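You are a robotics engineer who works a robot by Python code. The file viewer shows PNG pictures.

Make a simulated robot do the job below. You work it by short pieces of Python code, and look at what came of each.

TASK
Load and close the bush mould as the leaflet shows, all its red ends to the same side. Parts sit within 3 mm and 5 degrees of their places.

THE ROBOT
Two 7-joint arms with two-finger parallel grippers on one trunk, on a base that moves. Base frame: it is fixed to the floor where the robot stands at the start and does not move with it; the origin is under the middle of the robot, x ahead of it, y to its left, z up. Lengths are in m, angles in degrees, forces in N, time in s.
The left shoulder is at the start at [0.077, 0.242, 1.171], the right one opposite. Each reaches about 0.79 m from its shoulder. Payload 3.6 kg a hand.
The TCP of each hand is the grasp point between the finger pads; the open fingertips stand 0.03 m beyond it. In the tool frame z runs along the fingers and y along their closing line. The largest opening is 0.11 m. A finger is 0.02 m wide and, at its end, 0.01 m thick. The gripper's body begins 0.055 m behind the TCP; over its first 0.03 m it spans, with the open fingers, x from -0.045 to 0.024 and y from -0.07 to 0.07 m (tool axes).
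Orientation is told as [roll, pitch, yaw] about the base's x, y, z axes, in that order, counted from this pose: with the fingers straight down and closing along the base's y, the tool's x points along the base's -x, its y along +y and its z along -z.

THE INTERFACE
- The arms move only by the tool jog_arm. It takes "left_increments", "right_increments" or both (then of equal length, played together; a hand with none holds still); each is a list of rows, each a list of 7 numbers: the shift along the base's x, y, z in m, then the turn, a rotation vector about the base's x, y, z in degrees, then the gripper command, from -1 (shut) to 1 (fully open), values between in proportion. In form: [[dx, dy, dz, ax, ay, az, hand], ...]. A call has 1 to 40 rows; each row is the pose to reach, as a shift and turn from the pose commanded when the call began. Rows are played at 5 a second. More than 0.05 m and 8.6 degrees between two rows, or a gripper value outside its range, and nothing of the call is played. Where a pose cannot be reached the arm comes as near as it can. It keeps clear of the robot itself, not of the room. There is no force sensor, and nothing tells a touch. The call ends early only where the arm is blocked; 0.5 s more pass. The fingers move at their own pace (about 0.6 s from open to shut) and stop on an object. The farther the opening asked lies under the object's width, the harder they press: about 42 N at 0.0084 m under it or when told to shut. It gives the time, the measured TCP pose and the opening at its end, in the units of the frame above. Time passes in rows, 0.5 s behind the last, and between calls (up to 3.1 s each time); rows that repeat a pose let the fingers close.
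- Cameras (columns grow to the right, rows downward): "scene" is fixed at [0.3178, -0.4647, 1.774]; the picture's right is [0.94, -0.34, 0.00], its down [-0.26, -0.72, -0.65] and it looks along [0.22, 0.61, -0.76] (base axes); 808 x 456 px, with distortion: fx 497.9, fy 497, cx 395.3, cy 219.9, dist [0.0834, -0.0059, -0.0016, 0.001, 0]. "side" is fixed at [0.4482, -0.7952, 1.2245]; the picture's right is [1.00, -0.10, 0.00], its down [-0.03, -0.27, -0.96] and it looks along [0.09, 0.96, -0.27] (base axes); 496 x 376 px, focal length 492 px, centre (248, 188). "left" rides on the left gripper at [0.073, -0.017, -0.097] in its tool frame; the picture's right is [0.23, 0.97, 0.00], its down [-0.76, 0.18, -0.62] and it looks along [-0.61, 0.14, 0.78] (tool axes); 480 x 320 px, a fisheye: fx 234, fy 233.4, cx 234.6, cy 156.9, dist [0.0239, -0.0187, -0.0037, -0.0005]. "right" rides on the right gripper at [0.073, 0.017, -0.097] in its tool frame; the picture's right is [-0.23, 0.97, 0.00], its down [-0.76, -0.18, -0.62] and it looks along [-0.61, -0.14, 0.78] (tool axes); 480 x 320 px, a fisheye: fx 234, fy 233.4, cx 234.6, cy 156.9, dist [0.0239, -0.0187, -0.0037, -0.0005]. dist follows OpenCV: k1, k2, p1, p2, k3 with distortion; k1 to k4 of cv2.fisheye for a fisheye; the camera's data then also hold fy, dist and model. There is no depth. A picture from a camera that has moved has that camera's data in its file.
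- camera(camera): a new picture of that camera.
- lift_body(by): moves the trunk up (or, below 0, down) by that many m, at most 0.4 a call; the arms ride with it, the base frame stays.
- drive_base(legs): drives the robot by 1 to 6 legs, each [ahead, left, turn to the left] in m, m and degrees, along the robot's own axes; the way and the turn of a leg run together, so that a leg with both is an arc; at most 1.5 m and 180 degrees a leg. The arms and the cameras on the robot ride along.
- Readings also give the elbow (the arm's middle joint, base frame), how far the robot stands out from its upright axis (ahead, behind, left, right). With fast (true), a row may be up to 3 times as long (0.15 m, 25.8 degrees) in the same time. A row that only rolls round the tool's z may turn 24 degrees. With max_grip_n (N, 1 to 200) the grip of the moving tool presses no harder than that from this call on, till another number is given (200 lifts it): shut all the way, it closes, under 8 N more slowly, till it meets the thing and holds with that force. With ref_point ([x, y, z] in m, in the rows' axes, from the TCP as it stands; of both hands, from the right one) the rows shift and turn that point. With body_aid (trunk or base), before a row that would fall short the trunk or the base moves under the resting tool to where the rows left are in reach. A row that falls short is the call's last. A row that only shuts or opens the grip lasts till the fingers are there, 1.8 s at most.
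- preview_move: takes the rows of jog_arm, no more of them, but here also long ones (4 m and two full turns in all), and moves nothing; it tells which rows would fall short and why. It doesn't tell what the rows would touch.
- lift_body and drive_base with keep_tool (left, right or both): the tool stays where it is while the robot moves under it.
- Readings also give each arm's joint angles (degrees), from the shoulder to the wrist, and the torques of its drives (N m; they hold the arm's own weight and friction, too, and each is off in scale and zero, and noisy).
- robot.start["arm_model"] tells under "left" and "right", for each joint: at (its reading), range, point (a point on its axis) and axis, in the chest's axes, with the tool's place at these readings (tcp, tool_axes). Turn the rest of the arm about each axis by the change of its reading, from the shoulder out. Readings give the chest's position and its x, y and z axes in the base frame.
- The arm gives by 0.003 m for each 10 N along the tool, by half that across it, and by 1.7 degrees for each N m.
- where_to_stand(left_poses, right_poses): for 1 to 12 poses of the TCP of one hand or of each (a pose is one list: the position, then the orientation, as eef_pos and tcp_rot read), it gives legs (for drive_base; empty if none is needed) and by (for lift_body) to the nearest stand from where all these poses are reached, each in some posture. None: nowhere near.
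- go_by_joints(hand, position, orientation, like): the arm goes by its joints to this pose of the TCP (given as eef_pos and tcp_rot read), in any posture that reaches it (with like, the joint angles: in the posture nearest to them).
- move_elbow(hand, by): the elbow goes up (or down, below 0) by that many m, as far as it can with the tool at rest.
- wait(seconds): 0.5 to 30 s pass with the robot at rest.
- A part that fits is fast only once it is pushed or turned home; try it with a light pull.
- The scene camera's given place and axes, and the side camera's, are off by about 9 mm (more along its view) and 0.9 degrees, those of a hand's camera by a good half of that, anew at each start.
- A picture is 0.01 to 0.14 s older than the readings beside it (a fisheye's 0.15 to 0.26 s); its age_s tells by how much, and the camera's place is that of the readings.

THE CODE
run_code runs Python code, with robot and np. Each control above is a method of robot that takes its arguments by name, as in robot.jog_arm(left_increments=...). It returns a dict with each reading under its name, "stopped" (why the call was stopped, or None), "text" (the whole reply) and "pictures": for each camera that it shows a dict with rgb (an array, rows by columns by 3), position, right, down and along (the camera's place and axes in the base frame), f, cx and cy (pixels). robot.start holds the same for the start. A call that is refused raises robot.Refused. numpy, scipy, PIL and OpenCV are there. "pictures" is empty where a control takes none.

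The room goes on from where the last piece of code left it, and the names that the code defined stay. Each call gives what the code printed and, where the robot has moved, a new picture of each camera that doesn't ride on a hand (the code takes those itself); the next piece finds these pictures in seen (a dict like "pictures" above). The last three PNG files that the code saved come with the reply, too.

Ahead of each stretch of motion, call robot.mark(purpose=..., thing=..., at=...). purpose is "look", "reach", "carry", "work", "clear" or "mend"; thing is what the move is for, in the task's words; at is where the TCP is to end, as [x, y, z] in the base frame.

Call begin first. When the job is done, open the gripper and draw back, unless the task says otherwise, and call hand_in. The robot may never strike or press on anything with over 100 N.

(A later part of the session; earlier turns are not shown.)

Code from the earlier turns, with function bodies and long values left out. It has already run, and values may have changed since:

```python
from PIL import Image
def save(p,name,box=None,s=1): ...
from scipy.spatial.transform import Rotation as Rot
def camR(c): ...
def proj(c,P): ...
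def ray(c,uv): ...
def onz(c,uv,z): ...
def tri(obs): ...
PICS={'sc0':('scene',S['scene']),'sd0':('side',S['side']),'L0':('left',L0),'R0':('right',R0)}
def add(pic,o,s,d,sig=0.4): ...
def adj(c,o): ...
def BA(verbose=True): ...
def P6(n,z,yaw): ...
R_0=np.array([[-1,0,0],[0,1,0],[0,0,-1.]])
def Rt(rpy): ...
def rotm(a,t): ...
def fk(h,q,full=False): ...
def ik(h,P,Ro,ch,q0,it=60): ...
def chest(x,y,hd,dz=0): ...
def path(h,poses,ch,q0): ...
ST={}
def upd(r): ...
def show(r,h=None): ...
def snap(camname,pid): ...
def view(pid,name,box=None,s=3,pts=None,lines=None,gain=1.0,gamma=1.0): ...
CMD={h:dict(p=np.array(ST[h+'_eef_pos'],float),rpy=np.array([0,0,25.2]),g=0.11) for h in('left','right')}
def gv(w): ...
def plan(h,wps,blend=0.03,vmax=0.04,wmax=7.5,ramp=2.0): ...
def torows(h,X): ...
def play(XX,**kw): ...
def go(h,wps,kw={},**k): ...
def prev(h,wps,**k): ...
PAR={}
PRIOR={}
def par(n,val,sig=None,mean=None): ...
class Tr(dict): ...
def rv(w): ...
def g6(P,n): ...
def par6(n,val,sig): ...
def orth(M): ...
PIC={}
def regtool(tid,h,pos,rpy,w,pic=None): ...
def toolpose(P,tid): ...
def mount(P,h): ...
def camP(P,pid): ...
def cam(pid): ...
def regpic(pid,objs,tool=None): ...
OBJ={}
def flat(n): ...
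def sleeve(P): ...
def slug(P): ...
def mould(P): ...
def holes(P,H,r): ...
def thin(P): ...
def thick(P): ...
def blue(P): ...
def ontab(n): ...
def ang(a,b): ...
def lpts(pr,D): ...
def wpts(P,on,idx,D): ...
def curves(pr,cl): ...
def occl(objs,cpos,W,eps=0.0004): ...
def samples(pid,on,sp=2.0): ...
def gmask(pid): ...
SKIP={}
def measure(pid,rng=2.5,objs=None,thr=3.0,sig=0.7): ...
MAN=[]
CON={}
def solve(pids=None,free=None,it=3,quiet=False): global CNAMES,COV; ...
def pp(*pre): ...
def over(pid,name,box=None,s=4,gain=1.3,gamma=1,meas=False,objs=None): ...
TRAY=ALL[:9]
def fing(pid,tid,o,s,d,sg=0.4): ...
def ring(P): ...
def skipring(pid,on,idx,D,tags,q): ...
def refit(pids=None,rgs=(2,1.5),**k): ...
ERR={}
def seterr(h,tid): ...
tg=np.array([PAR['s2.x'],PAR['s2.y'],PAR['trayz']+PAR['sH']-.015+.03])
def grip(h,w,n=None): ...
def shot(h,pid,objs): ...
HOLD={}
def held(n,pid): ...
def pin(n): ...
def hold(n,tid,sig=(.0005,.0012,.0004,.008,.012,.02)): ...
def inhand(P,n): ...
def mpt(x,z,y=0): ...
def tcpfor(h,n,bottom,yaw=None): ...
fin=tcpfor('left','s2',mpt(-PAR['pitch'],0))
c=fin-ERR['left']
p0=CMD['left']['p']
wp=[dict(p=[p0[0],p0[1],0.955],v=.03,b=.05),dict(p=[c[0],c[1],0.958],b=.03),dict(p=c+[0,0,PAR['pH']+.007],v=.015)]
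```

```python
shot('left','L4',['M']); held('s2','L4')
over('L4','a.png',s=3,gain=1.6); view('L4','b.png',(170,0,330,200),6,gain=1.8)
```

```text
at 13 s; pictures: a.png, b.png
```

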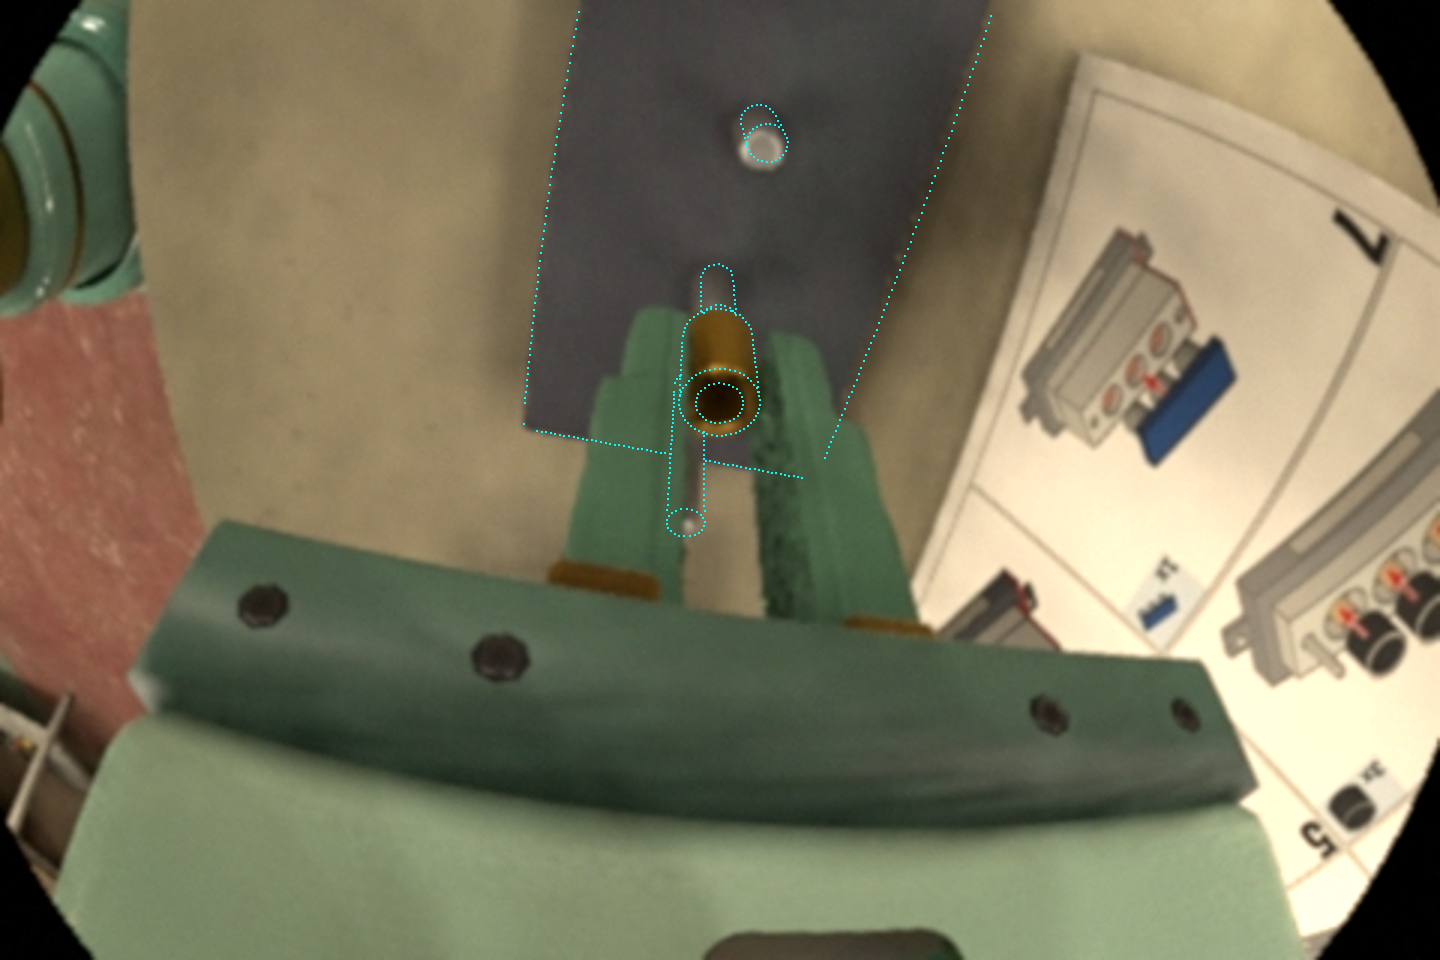

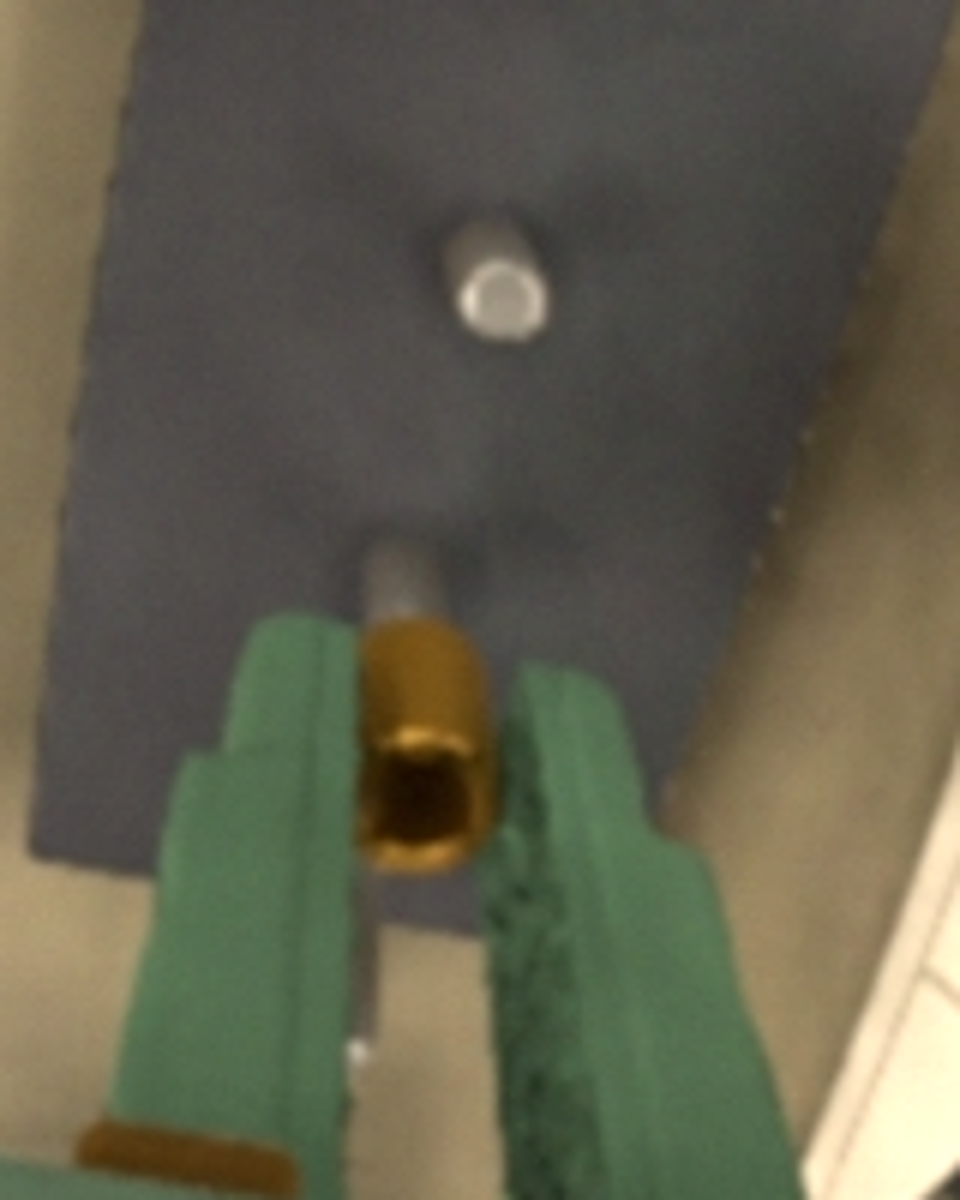

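```python
def mfn(xf,zf):
    def fn(P):
        Ro,t=OBJ['M'][0](P); return t+Ro@np.array([xf(P),0,zf(P)])
    return fn
MAN.append(('L4',mfn(lambda P:0,lambda P:P['pH']),np.array([170+503/6,300/6]),.3))
refit(['L4'],(3,2.5)); refit()
def rel(on):
    Ro,t=OBJ['M'][0](PAR);Rb,tb=OBJ[on][0](PAR); d=Ro.T@(tb-t); Rr=Ro.T@Rb
    print(on,'in mould frame',(d*1e3).round(2),'tilt',np.degrees(Rr[:2,2]).round(2),'yaw',np.degrees(np.arctan2(Rr[1,0],Rr[0,0])).round(2)); return d
rel('s2@L4'); seterr('left','tL4'); pin('s2')
pp('left','trayz tabz fa fz fy','sH sR sr kH kR kr rH rR','bL bW bH pitch pH pR g gH g1R g2R','M','hs2','tL4')
over('L4','b.png',(170,0,330,200),6,gain=1.8,meas=True);
```

```text
cost 416 n 4751
cost 411 n 4770
s2@L4 in mould frame [-41.68  -0.59  31.83] tilt [-0.72 -0.16] yaw -110.6
true [500.8 318.5 908.7] rpy [ -0.12  -0.09 -69.52] true-cmd [-1.1  0.2  0.2]
s2 in tool [-0.07 -0.01 40.03] z axis (deg x,y) [-0.81  0.04] x axis yaw 110.51
left.x=-3.5±0.2 left.y=1.3±0.3 left.z=1.3±0.6 left.a=-0.15° left.b=-0.02° left.c=0.32° left.du=0.06 left.dv=-0.10
trayz=824.9±0.7 tabz=819.3±0.7 fa=9.6±0.1 fz=30.1±0.4 fy=1.0±0.2
sH=25.3±0.3 sR=7.5±0.1 sr=4.5±0.1 kH=24.4±0.2 kR=16.7±0.1 rH=19.8±0.2 rR=13.6±0.1 kr=14.4±0.1
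bL=99.9±0.2 bW=45.1±0.1 bH=17.5±0.5 pitch=41.9±0.1 pH=24.7±0.4 pR=4.2±0.1 g=75.1±0.2 gH=55.7±0.5 g1R=5.3±0.2 g2R=3.9±0.2
M.x=485.5±0.3 M.y=357.2±0.4 M.th=110.57°
hs2.x=-0.1±0.3 hs2.y=-0.2±0.2 hs2.z=0.0±0.4 hs2.a=0.15° hs2.b=0.71° hs2.c=-0.00°
tL4.x=-0.1±0.3 tL4.y=0.6±0.4 tL4.z=0.6±0.4 tL4.a=0.00° tL4.b=0.01° tL4.c=-0.01°
at 13 s; pictures: b.png
```

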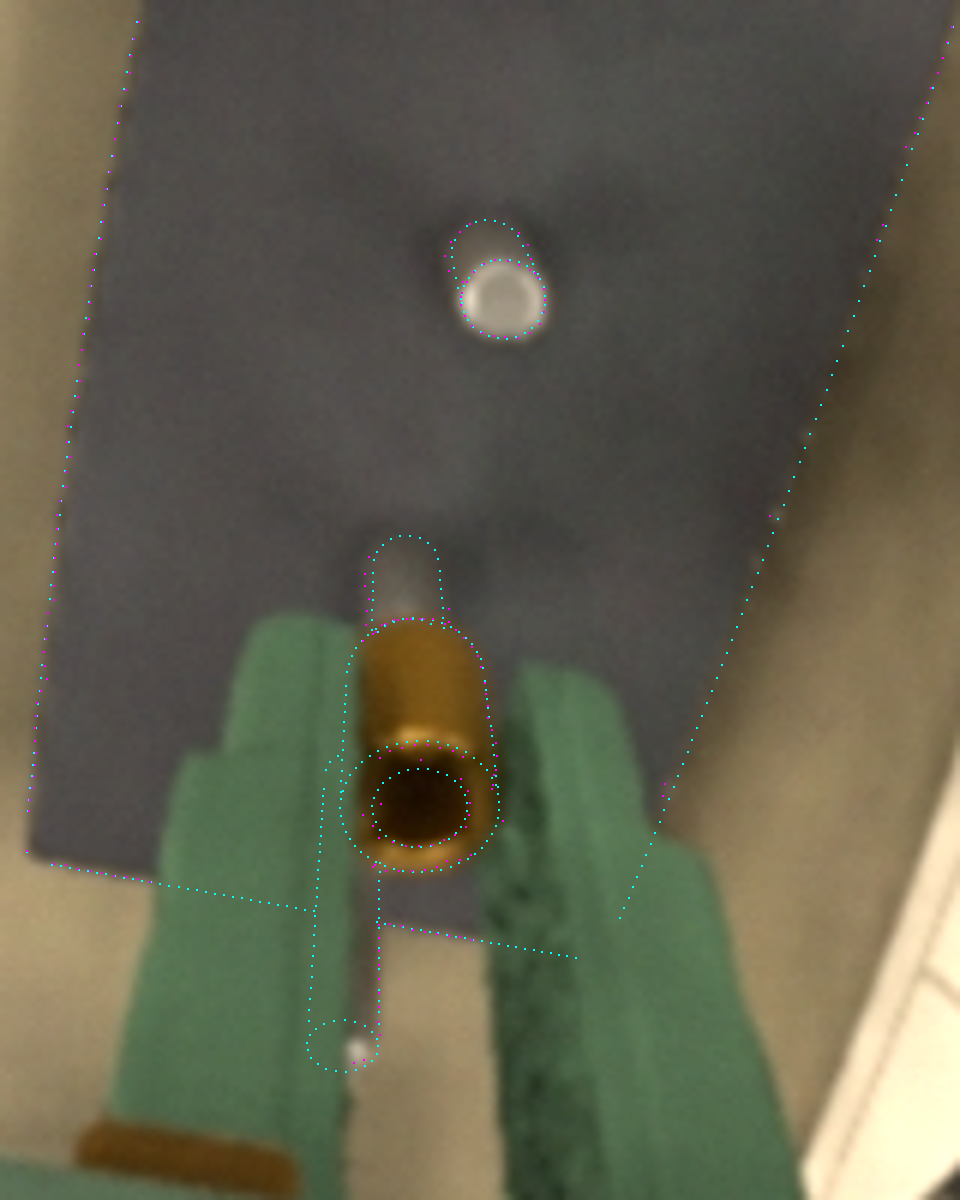

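```python
def corr(on,target):
    Ro,t=OBJ['M'][0](PAR);Rb,tb=OBJ[on][0](PAR); return t+Ro@np.array(target)-tb
d=corr('s2@L4',[-PAR['pitch'],0,0]); cfin=CMD['left']['p']+d; print(d)
robot.mark(purpose='carry',thing='first brass sleeve onto its core pin',at=(cfin+ERR['left']).tolist())
r=go('left',[dict(p=cfin+[0,0,.028],v=.005,b=0),dict(p=cfin+[0,0,.016],v=.005)])
```

```text
[-0.00045674 -0.00045437 -0.03182525]
left t 14.8 rows 6 cmd [0.5014 0.3178 0.8927] err [-1.7  0.4 -1.2] rot [-0.1, -0.1, -69.5] w 0.0152 
   q [66.0, 10.7, -63.6, 91.6, 108.0, -136.6, 24.8] tq [15.42, -1.68, 5.45, 3.59, 0.08, 0.07, 0.06]
at 15 s; pictures: scene, side
```

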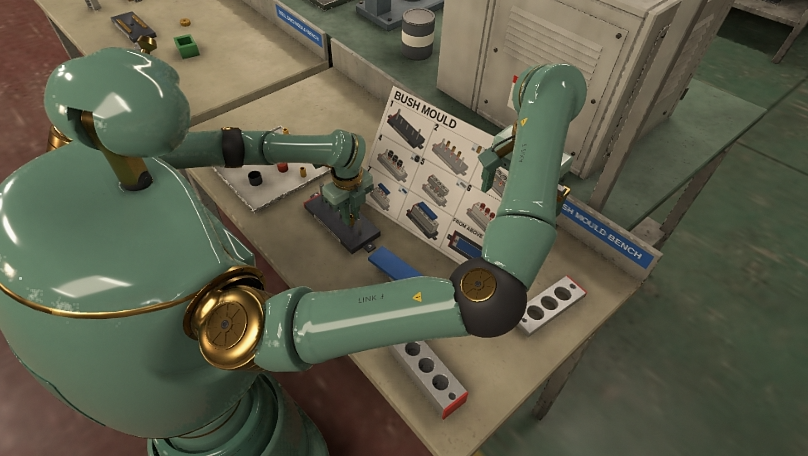

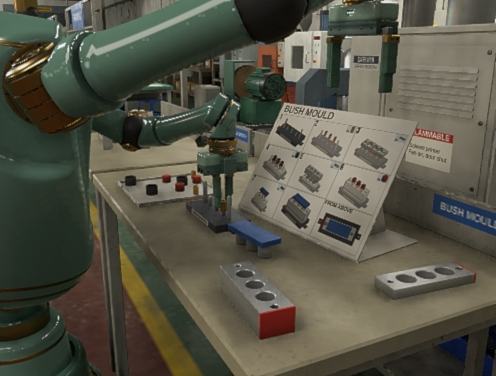

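```python
shot('left','L5',['M']); held('s2','L5')
refit(['L5'],(3,2,1.5)); rel('s2@L5'); seterr('left','tL5'); pin('s2'); pp('M','tL5','tabz bH pitch')
over('L5','b.png',(170,0,330,200),5,gain=1.8,meas=True);
```

```text
cost 430 n 4982
s2@L5 in mould frame [-41.57   0.38  14.15] tilt [-1.01 -0.01] yaw -110.61
true [499.7 318.4 891.3] rpy [ -0.03  -0.12 -69.53] true-cmd [-1.7  0.6 -1.4]
s2 in tool [-0.04 -0.03 40.09] z axis (deg x,y) [-1.14 -0.02] x axis yaw 110.51
M.x=485.4±0.3 M.y=357.3±0.3 M.th=110.57°
tL5.x=0.2±0.3 tL5.y=-0.2±0.3 tL5.z=-0.6±0.3 tL5.a=0.03° tL5.b=-0.02° tL5.c=0.00°
bH=17.5±0.5 pitch=42.0±0.1 tabz=819.6±0.7
at 15 s; pictures: b.png
```

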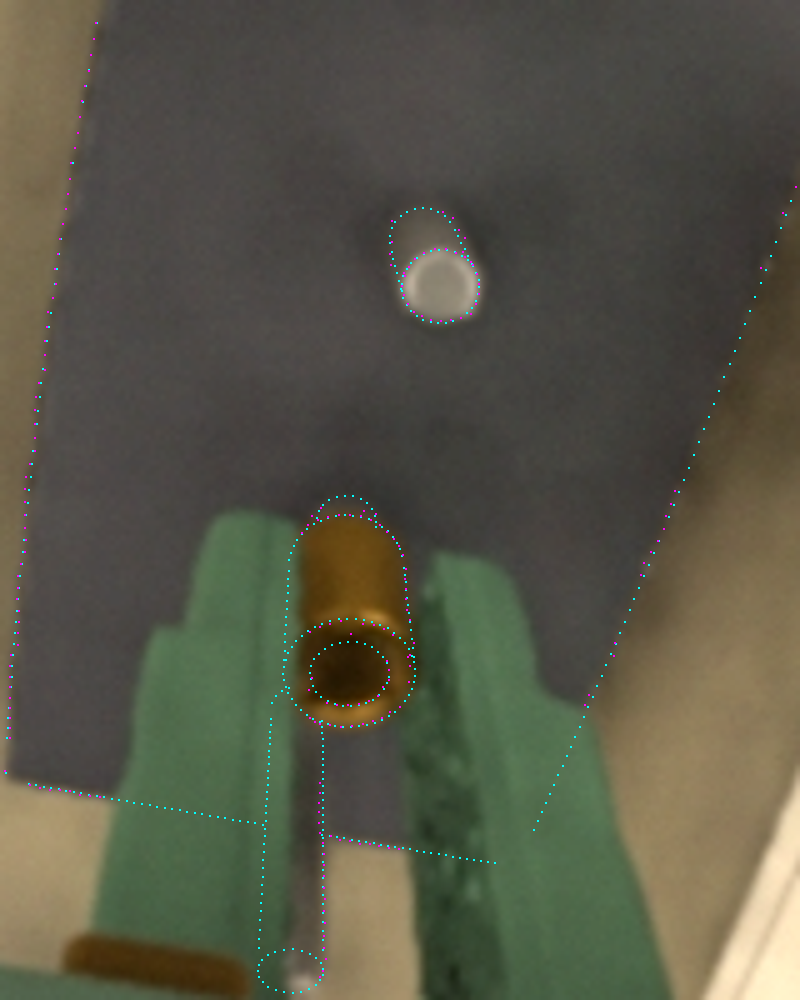

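```python
d=corr('s2@L5',[-PAR['pitch'],0,0]); d[:2]*=.5; d[2]-=.0002
robot.mark(purpose='carry',thing='first brass sleeve onto its core pin',at=(CMD['left']['p']+d+ERR['left']).tolist())
r=go('left',[dict(p=CMD['left']['p']+d,v=.007)])
robot.mark(purpose='clear',thing='first brass sleeve',at=(CMD['left']['p']+ERR['left']).tolist())
r=grip('left',.034)
def placed(name,prims,x,z):
    def fr(P):
        Ro,t=OBJ['M'][0](P); return Ro,t+Ro@np.array([x(P),0,z(P)])
    OBJ[name]=(fr,prims)
for i,k in((1,1),(2,0),(3,-1)): placed(f'sP{i}',sleeve,lambda P,k=k:k*P['pitch'],lambda P:0)
shot('left','L6',['M','sP3']); refit(['L6'],(3,2,1.5)); seterr('left','tL6'); over('L6','b.png',(170,0,330,200),5,gain=1.8,meas=True)
ERR['left']=np.array([-.0013,.0006,-.0004])
def pick_small(n,depth,H,zup,w,thing):
    tg=np.array([PAR[n+'.x'],PAR[n+'.y'],PAR['trayz']+PAR[H]-depth+.03]); c=tg-ERR['left']; p0=CMD['left']['p']
    robot.mark(purpose='reach',thing=thing,at=tg.tolist())
    return go('left',[dict(p=[p0[0],p0[1],zup],v=.03,b=.03),dict(p=[c[0],c[1],zup-.01],g=w,b=.035),dict(p=c+[0,0,.02],v=.022,b=.01),dict(p=c,v=.012)])
r=pick_small('s1',.015,'sH',.955,.034,'second brass sleeve')
```

```text
left t 16.0 rows 5 cmd [0.5017 0.3177 0.8784] err [-1.   1.2  2.9] rot [0.0, 0.0, -69.5] w 0.0152 
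   q [64.5, 10.2, -63.3, 90.5, 105.3, -135.6, 22.9] tq [12.68, -3.5, 3.39, 3.33, 0.35, 0.59, 0.08]
left t 16.6 rows 1 cmd [0.5017 0.3177 0.8784] err [-1.4 -0.7  0.3] rot [0.0, 0.0, -69.5] w 0.0343 
   q [64.2, 10.1, -63.4, 90.5, 104.9, -135.3, 22.7] tq [15.23, -1.4, 5.44, 4.03, -0.1, 0.02, 0.02]
cost 475 n 5261
true [500.3 316.9 877.8] rpy [ -0.02   0.01 -69.53] true-cmd [-1.4 -0.8 -0.5]
left t 19.9 rows 15 cmd [0.4355 0.5492 0.8656] err [-1.1 -0.1 -1.1] rot [-0.1, -0.1, -69.5] w 0.0343 
   q [54.0, 37.8, -44.6, 94.3, 103.6, -130.8, -9.0] tq [14.8, 2.98, 5.64, 3.39, -0.11, -0.03, 0.0]
at 20 s; pictures: scene, side, b.png
```

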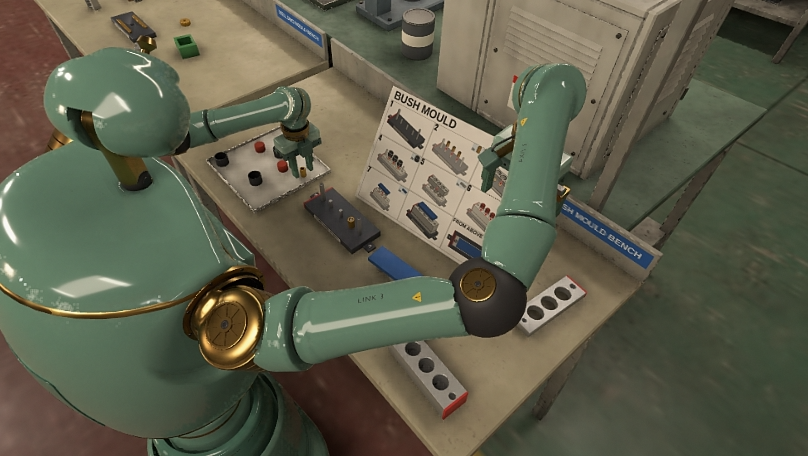

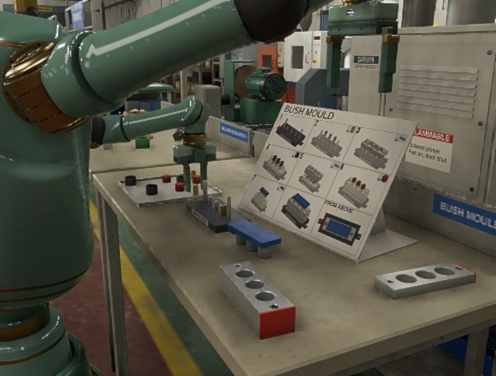

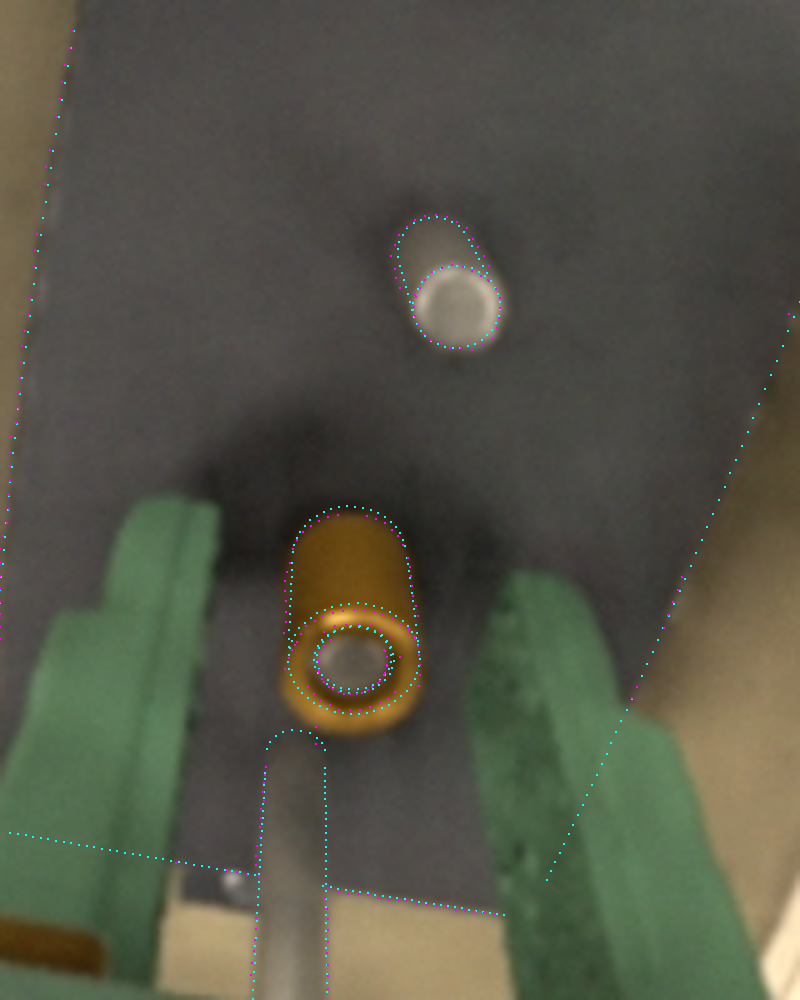

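```python
TR=[n for n in TRAY if n!='s2']
shot('left','L7',TR+['M']); refit(['L7'],(3,2,1.5)); seterr('left','tL7')
def intool(n,tid):
    Ro,t=toolpose(PAR,tid);Rb,tb=OBJ[n][0](PAR); Rr=Ro.T@Rb; print(n,'in tool',(Ro.T@(tb-t)*1e3).round(1),'yaw',np.degrees(np.arctan2(Rr[1,0],Rr[0,0])).round(2)); return Ro.T@(tb-t)
intool('s1','tL7'); over('L7','a.png',(120,0,400,210),4,gain=1.5);
```

```text
cost 495 n 5480
true [433.5 549.6 866. ] rpy [ -0.15  -0.05 -69.56] true-cmd [-1.9  0.4  0.4]
s1 in tool [ 0.   0.5 41.8] yaw 110.44
at 20 s; pictures: a.png
```

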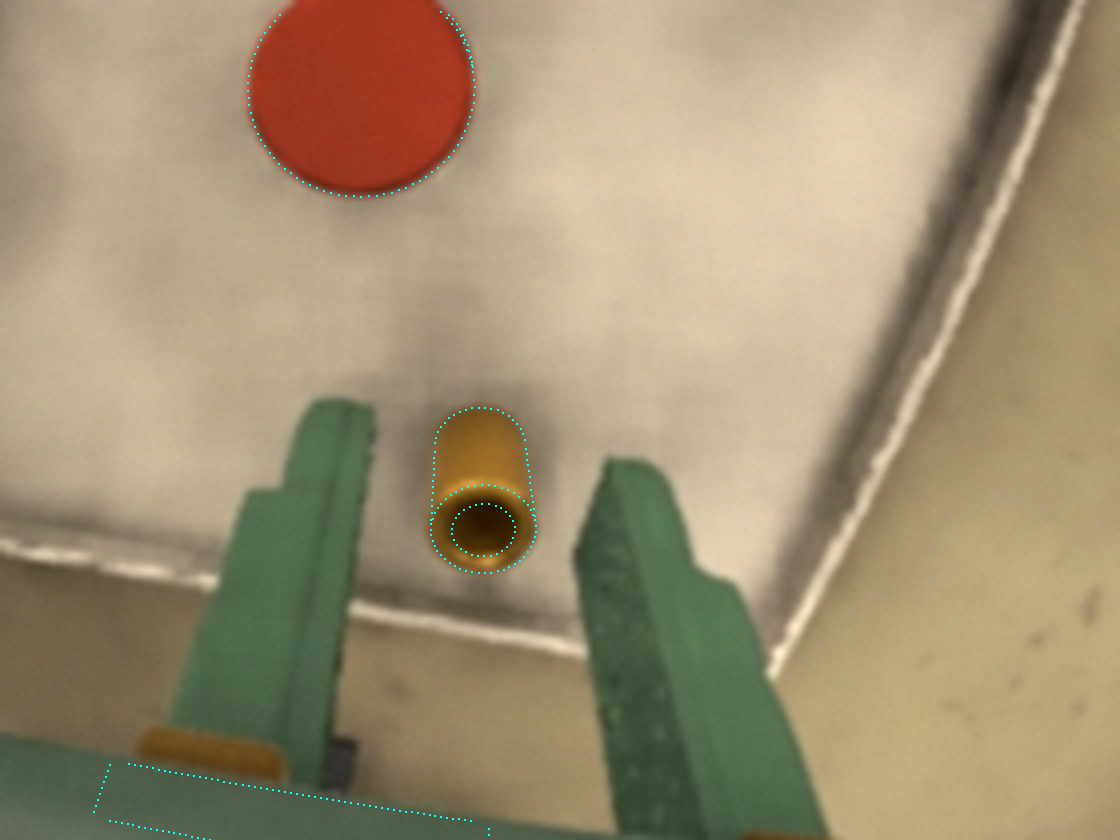

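```python
def fixedshot(tag,objs):
    for k,p in(('scene','sc'),('side','sd')):
        PICS[p+tag]=(k,robot.camera(camera=k)['pictures'][k]); regpic(p+tag,objs)
fixedshot('3',['M','sP3'])
def freeobj(name,prims,x,z,sig=(.002,.002,.004,.02,.02,.001)):
    par6('o'+name,np.zeros(6),sig)
    def fr(P):
        Ro,t=OBJ['M'][0](P);o=g6(P,'o'+name); return Ro@rv(o[3:]),t+Ro@(np.array([x(P),0,z(P)])+o[:3])
    OBJ[name]=(fr,prims)
freeobj('sP3',sleeve,lambda P:-P['pitch'],lambda P:0,(.0005,.0005,.004,.02,.02,.001)); PAR['osP3.z']=.003
refit(['L6','sc3','sd3'],(2,1.5,1.5)); pp('osP3','M','tabz bH pH sH trayz','tL6')
a=view('sd3',None,(185,175,255,240),10,gain=1.8);b=view('sc3',None,(305,180,375,245),10,gain=1.8)
im=Image.new('RGB',(1400,1300));im.paste(a,(0,0));im.paste(b,(700,0))
im.paste(over('sd3',None,(185,175,255,240),10,gain=1.8),(0,650));im.paste(over('sc3',None,(305,180,375,245),10,gain=1.8),(700,650));im.save('a.png')
a=view('L6',None,(210,90,270,160),11,gain=2.5);b=over('L6',None,(210,90,270,160),11,gain=2.5);im=Image.new('RGB',(1320,770));im.paste(a,(0,0));im.paste(b,(660,0));im.save('b.png')
```

```text
cost 522 n 5899
cost 521 n 5901
osP3.x=-0.1±0.3 osP3.y=0.0±0.2 osP3.z=1.9±0.5 osP3.a=-0.08° osP3.b=-1.53° osP3.c=0.00°
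M.x=485.5±0.2 M.y=356.9±0.3 M.th=110.50°
trayz=824.0±0.7 sH=25.4±0.2 bH=17.6±0.4 pH=24.5±0.3 tabz=819.8±0.7
tL6.x=0.1±0.2 tL6.y=0.1±0.3 tL6.z=-1.3±0.3 tL6.a=0.02° tL6.b=-0.01° tL6.c=0.03°
at 20 s; pictures: a.png, b.png
```

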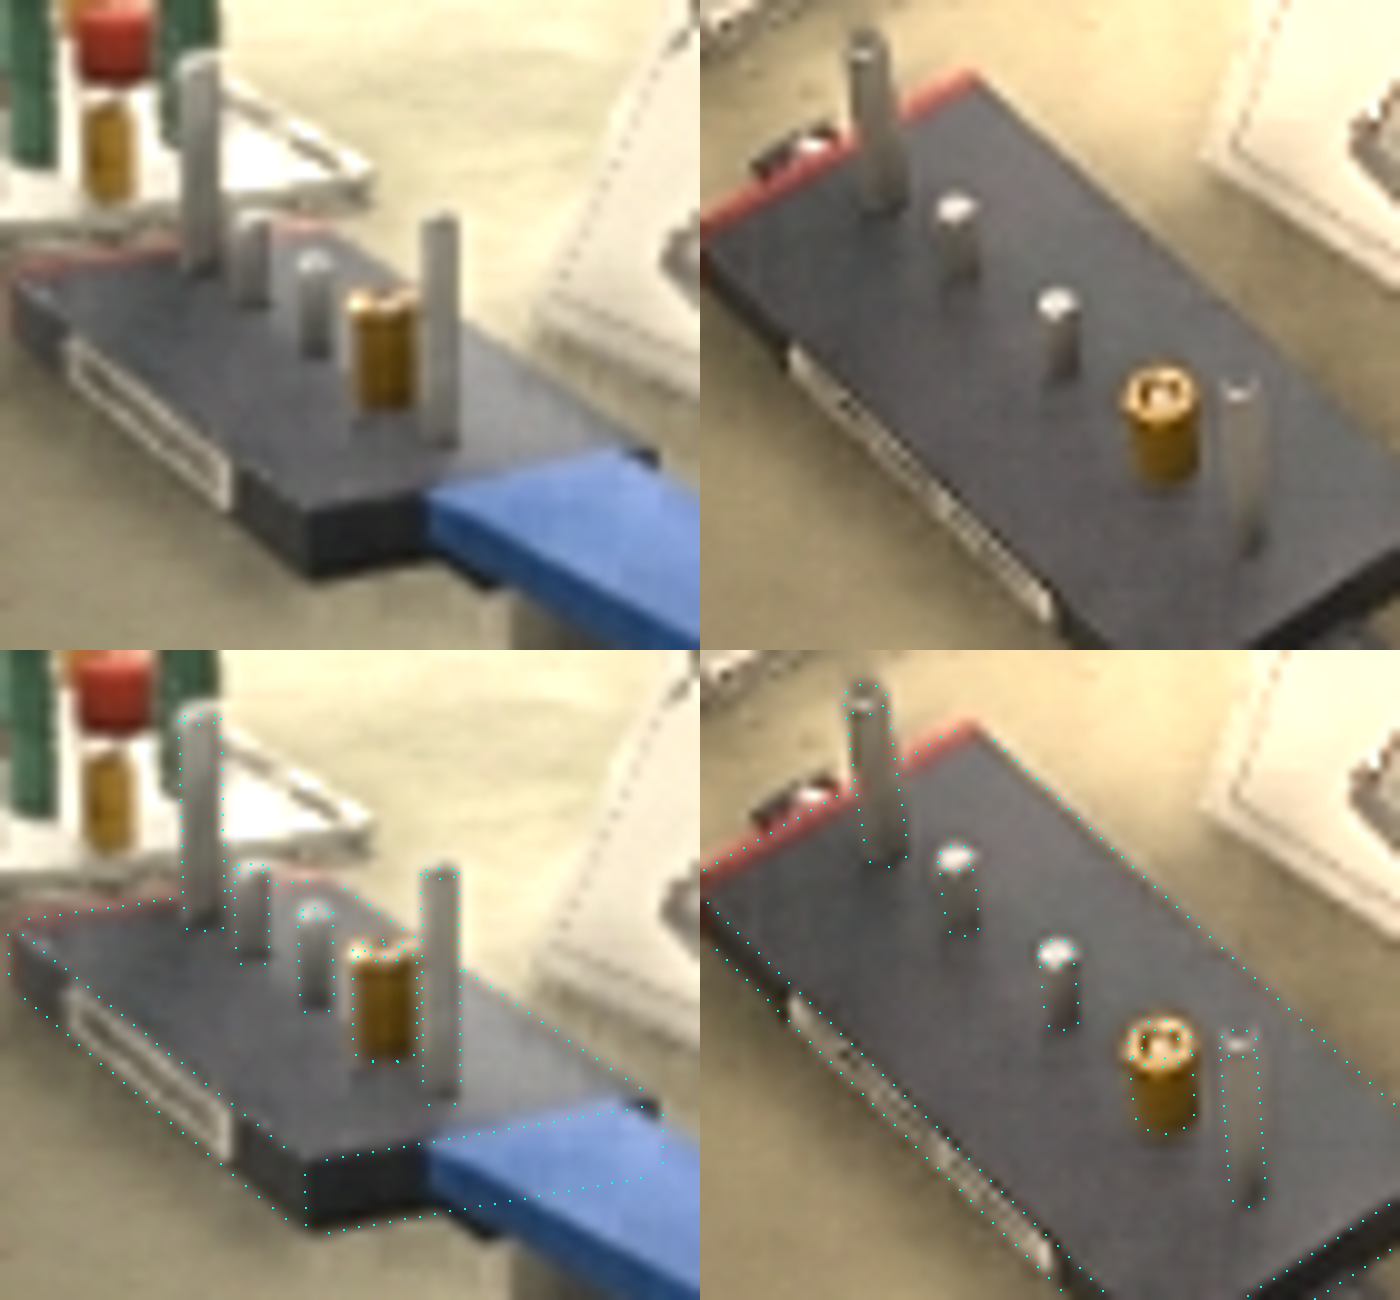

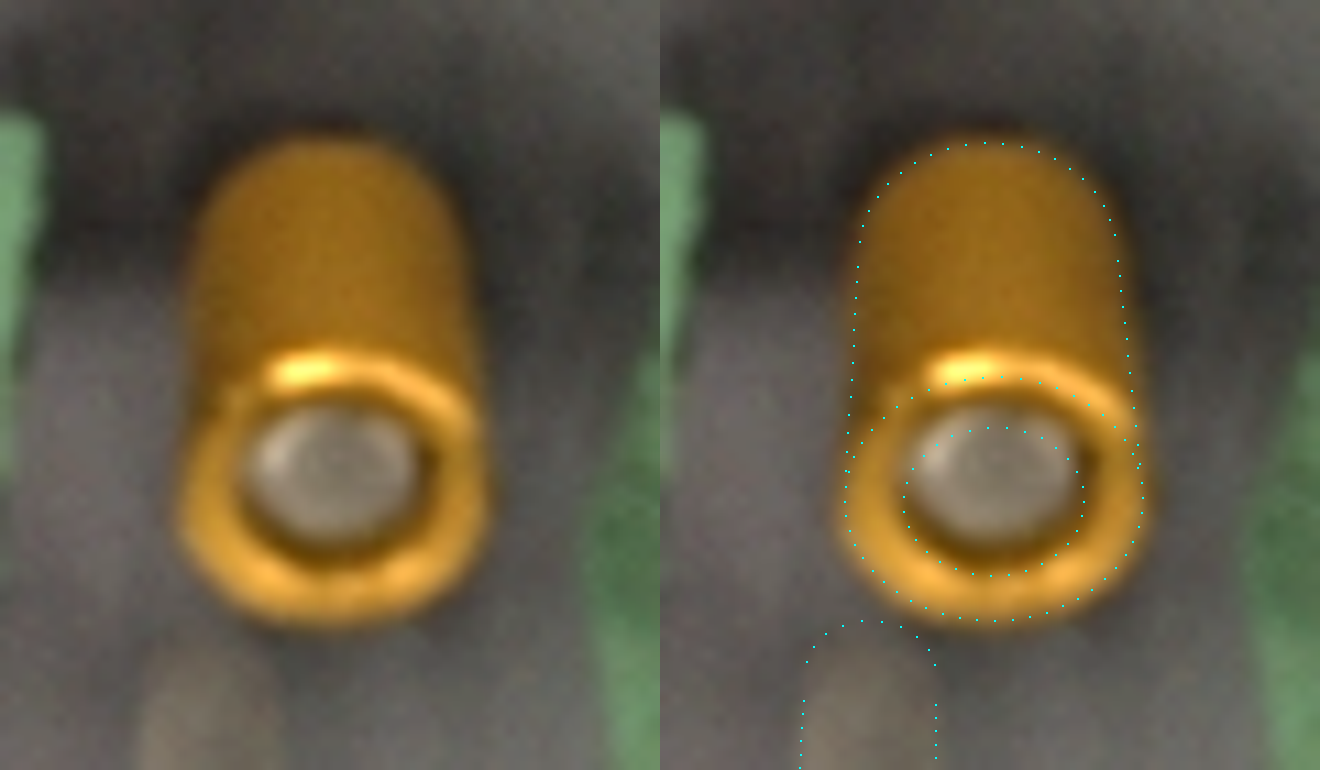

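```python
par('bb',.0015,.001)
def mould(P):
    pr=[('box',-P['bL'],P['bL'],-P['bW'],P['bW'],-P['bH'],-P['bb'])]
    pr+=[('cyl',i*P['pitch'],0,-P['bb']*.5,P['pH'],P['pR']) for i in(1,0,-1)]
    return pr+[('cyl',P['g'],0,-P['bb']*.5,P['gH'],P['g1R']),('cyl',-P['g'],0,-P['bb']*.5,P['gH'],P['g2R'])]
OBJ['M']=(OBJ['M'][0],mould); PAR['bH']+=.0018;PAR['pH']-=.0018;PAR['gH']-=.0018;PAR['osP3.z']=0;PRIOR['osP3.z']=(0,.0003);PRIOR['bH']=(.02,.001)
CON['seat']=lambda P:(P['tabz']+P['bH']-P['trayz']-.0158)/.0004
for p_ in('sc3','sd3'): PIC[p_]['objs']=['M','sP3','U']
refit(); pp('left','trayz tabz fa fz fy','sH sR sr kH kR kr rH rR','bL bW bH bb pitch pH pR g gH g1R g2R','M','osP3')
TR.remove('s1')
robot.mark(purpose='reach',thing='second brass sleeve',at=(CMD['left']['p']+ERR['left']).tolist())
r=grip('left',0)
shot('left','L8',TR+['M']); hold('s1','tL8'); held('s1','L8'); refit(['L8'],(3,2,1.5)); pin('s1'); seterr('left','tL8')
assert .013<ST['left_width']<.017
def carry_small(n,x,zseat,hover,zup,thing,err=np.array([-.0013,.0003,-.0004])):
    fin=tcpfor('left',n,mpt(x,zseat)); robot.mark(purpose='carry',thing=thing,at=fin.tolist())
    c=fin-err; p0=CMD['left']['p']
    return go('left',[dict(p=[p0[0],p0[1],zup],v=.03,b=.04),dict(p=[c[0],c[1],zup+.003],b=.025),dict(p=c+[0,0,hover],v=.015)])
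r=carry_small('s1',0,0,PAR['pH']+.007,.958,'second brass sleeve onto its core pin')
```

```text
cost 527 n 6079
left.x=-3.4±0.2 left.y=1.3±0.3 left.z=1.9±0.6 left.a=-0.13° left.b=-0.05° left.c=0.24° left.du=0.18 left.dv=0.01
trayz=823.9±0.6 tabz=819.9±0.7 fa=9.5±0.1 fz=30.1±0.4 fy=0.9±0.2
sH=25.3±0.2 sR=7.6±0.0 sr=4.6±0.1 kH=24.3±0.2 kR=16.8±0.1 rH=19.7±0.2 rR=13.7±0.1 kr=14.4±0.1
bL=100.1±0.2 bW=45.1±0.1 bH=19.6±0.5 pitch=41.9±0.1 pH=22.4±0.4 pR=4.2±0.1 g=75.1±0.2 gH=53.6±0.5 g1R=5.4±0.2 g2R=4.3±0.1 bb=2.1±0.4
M.x=485.6±0.2 M.y=356.9±0.3 M.th=110.51°
osP3.x=-0.0±0.3 osP3.y=0.1±0.2 osP3.z=-0.0±0.3 osP3.a=-0.08° osP3.b=-1.45° osP3.c=0.00°
left t 21.6 rows 1 cmd [0.4355 0.5492 0.8656] err [-0.9 -0.4  0. ] rot [-0.2, 0.0, -69.5] w 0.0152 
   q [54.1, 37.9, -44.8, 94.5, 103.8, -130.8, -8.8] tq [13.94, 3.57, 5.17, 3.19, 0.04, 0.01, -0.03]
cost 540 n 6272
s1 in tool [ 0.02 -0.02 40.9 ] z axis (deg x,y) [ 0.6  -0.13] x axis yaw 110.44
true [434.3 549.6 865.1] rpy [ -0.17  -0.01 -69.56] true-cmd [-1.1  0.4 -0.5]
left t 24.5 rows 13 cmd [0.4868 0.3566 0.9103] err [-0.8 -0.9  1. ] rot [0.0, 0.0, -69.4] w 0.0152 
   q [69.5, 18.1, -64.8, 96.7, 113.5, -135.6, 24.4] tq [16.25, -1.27, 5.63, 2.91, -0.07, 0.02, 0.07]
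at 25 s; pictures: scene, side
```

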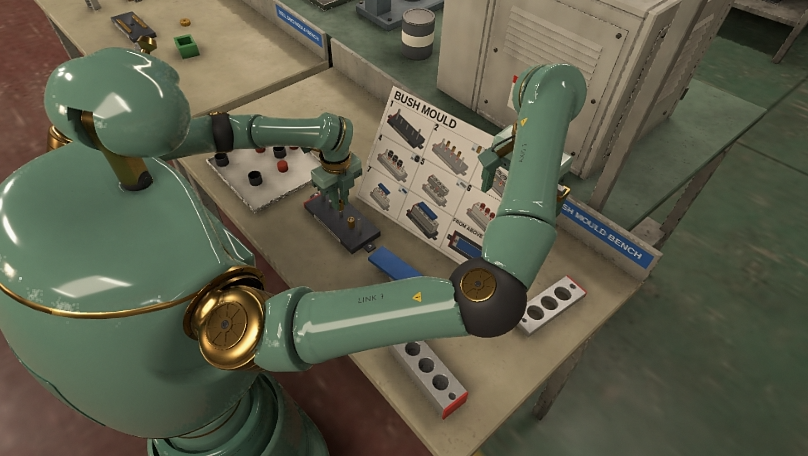

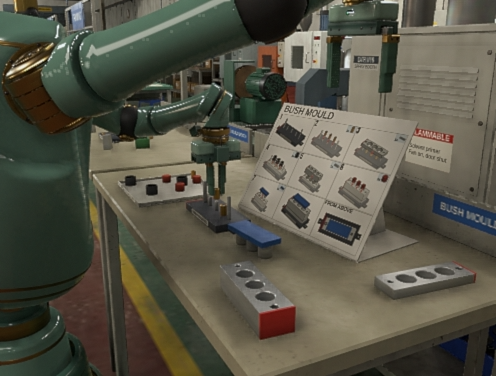

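```python
shot('left','L9',['M','sP3']); held('s1','L9')
refit(['L9'],(3,2,1.5)); rel('s1@L9'); seterr('left','tL9'); pin('s1'); pp('M','tL9','tabz bH pitch')
over('L9','b.png',(170,0,330,200),5,gain=1.8,meas=True);
```

```text
cost 569 n 6549
s1@L9 in mould frame [-1.12 -0.47 31.7 ] tilt [0.66 0.16] yaw -110.46
true [486.2 356.2 912. ] rpy [  0.01   0.03 -69.5 ] true-cmd [-0.7 -0.4  1.7]
s1 in tool [-0.12 -0.02 40.67] z axis (deg x,y) [ 0.69 -0.15] x axis yaw 110.44
M.x=485.4±0.2 M.y=357.0±0.3 M.th=110.52°
tL9.x=0.5±0.2 tL9.y=-0.3±0.2 tL9.z=1.3±0.3 tL9.a=-0.01° tL9.b=-0.02° tL9.c=-0.04°
bH=19.8±0.4 pitch=41.8±0.1 tabz=819.8±0.7
at 25 s; pictures: b.png
```

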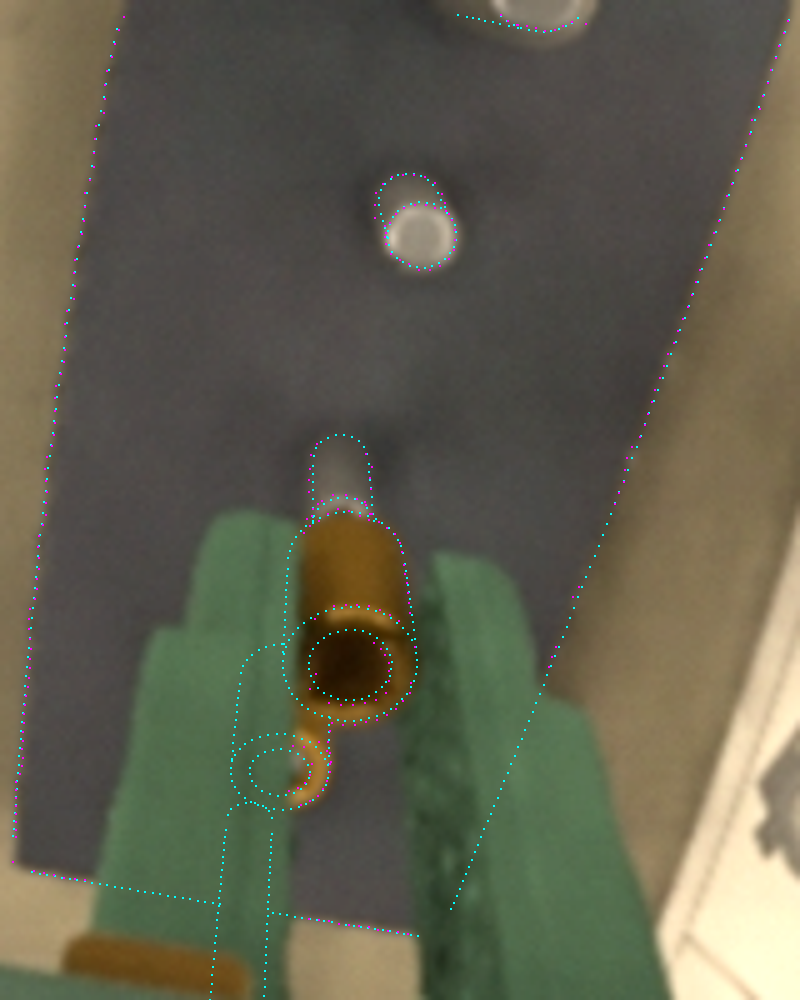

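```python
r=snap('left','tmp'); a=PICS['tmp'][1]; b=PICS['L9'][1]
print(a['position'],b['position'],a['age_s'],b['age_s'],np.abs(a['rgb'].astype(int)-b['rgb']).mean())
shot('left','L10',['M','sP3']); held('s1','L10')
refit(['L10'],(3,2,1.5)); rel('s1@L10'); seterr('left','tL10'); pp('tL10','tL9')
```

```text
[0.4444 0.4193 1.0068] [0.4444 0.4193 1.0068] 0.226 0.226 1.5972721354166666
cost 595 n 6834
s1@L10 in mould frame [-1.26 -0.48 31.81] tilt [0.56 0.17] yaw -110.45
true [486.1 356.2 911.8] rpy [  0.     0.03 -69.49] true-cmd [-0.7 -0.4  1.5]
tL10.x=0.5±0.2 tL10.y=-0.2±0.2 tL10.z=1.2±0.3 tL10.a=-0.02° tL10.b=-0.02° tL10.c=-0.03°
tL9.x=0.5±0.2 tL9.y=-0.2±0.2 tL9.z=1.1±0.3 tL9.a=-0.02° tL9.b=-0.02° tL9.c=-0.03°
at 25 s; pictures: none, as the robot has not moved
```

```python
del PIC['L10']
for t_ in('tL2','tL4','tL5','tL7','tL9'):
    PRIOR[t_+'.z']=(.001,.0012)
    for k in 'xy': PRIOR[t_+'.'+k]=(0,.0006)
PRIOR['tL6.z']=(0,.001)
r=upd(robot.wait(seconds=.5)); show(r,'left')
shot('left','L11',['M','sP3']); held('s1','L11')
refit(['L11'],(3,2)); refit(); rel('s1@L11');rel('s1@L9');rel('s2@L4');rel('s2@L5'); seterr('left','tL11'); pp('tL11','tL9','tL4','left','M','trayz tabz bH bb pH')
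```

```text
t 25.0 stopped None
left [0.486, 0.3556, 0.9115] [0.0, 0.0, -69.5] 0.0152 q [69.6, 18.1, -64.8, 96.7, 113.6, -135.6, 24.4] tq [16.31, -0.7, 5.83, 2.68, -0.05, -0.02, 0.03]
cost 586 n 6840
cost 583 n 6838
s1@L11 in mould frame [-1.23  0.22 29.21] tilt [-1.06  0.15] yaw -110.46
s1@L9 in mould frame [-1.01 -0.46 32.5 ] tilt [-1.04  0.15] yaw -110.42
s2@L4 in mould frame [-41.63  -0.62  29.88] tilt [-0.72 -0.03] yaw -110.53
s2@L5 in mould frame [-41.8    0.3   11.45] tilt [-0.68  0.05] yaw -110.55
true [485.5 356.1 910.2] rpy [  0.     0.07 -69.52] true-cmd [-1.3 -0.5 -0.1]
tL11.x=-0.1±0.2 tL11.y=-0.3±0.2 tL11.z=-0.7±0.3 tL11.a=0.03° tL11.b=-0.01° tL11.c=-0.00°
tL9.x=0.4±0.2 tL9.y=0.1±0.2 tL9.z=2.8±0.4 tL9.a=0.01° tL9.b=-0.01° tL9.c=-0.02°
tL4.x=-0.3±0.2 tL4.y=0.8±0.3 tL4.z=2.6±0.4 tL4.a=-0.01° tL4.b=0.00° tL4.c=0.02°
left.x=-3.4±0.2 left.y=1.1±0.3 left.z=2.0±0.6 left.a=-0.21° left.b=-0.01° left.c=0.29° left.du=0.25 left.dv=0.06
M.x=485.5±0.2 M.y=357.0±0.3 M.th=110.51°
trayz=824.6±0.6 bH=19.7±0.4 pH=22.5±0.4 tabz=820.4±0.7 bb=2.2±0.4
at 25 s; pictures: scene, side
```

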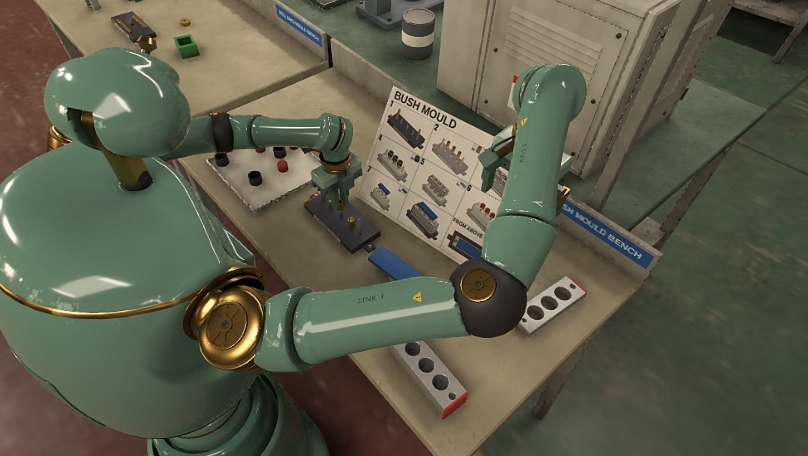

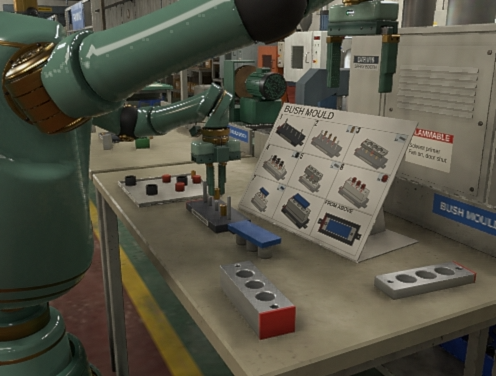

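```python
for t_,m_ in(('tL2',.003),('tL4',.003),('tL5',.001),('tL7',.0025),('tL9',.003)): PRIOR[t_+'.z']=(m_,.001)
_plan=plan
def plan(h,wps,tail=False,**k):
    X=_plan(h,wps,**k)
    if tail:   # soft landing, so that the hand camera's late picture shows the resting pose
        a=X[-2] if len(X)>1 else np.r_[CMD[h]['p'],CMD[h]['rpy'],CMD[h]['g']]; e=X[-1]
        X=np.vstack([X[:-1],e+(a-e)*.15,e+(a-e)*.02,e])
    return X
solve(); d0=rel('s1@L11')
def insert(h,on,target,hover_left,thing,v=.008,over_=.0003):
    d=corr(on,target); p0=CMD[h]['p']; cfin=p0+d-[0,0,over_]
    robot.mark(purpose='carry',thing=thing,at=(cfin+ERR[h]).tolist())
    return go(h,[dict(p=[cfin[0],cfin[1],p0[2]-hover_left],v=.004,b=.001),dict(p=cfin,v=v)],ramp=1.5)
r=insert('left','s1@L11',[0,0,0],.003,'second brass sleeve onto its core pin')
shot('left','L12',['M','sP3']); held('s1','L12'); PRIOR['tL12.z']=(.001,.001)
over('L12','b.png',(170,0,330,200),5,gain=1.8);
```

```text
cost 583 n 6838
s1@L11 in mould frame [-1.22  0.21 29.16] tilt [-1.18  0.15] yaw -110.47
left t 26.5 rows 6 cmd [0.4866 0.3578 0.8809] err [-0.7 -0.4  0.1] rot [0.0, -0.1, -69.5] w 0.0152 
   q [65.1, 17.8, -63.7, 95.4, 107.0, -132.9, 19.9] tq [13.88, -0.43, 4.66, 2.22, -0.18, -0.24, -0.04]
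at 27 s; pictures: scene, side, b.png
```

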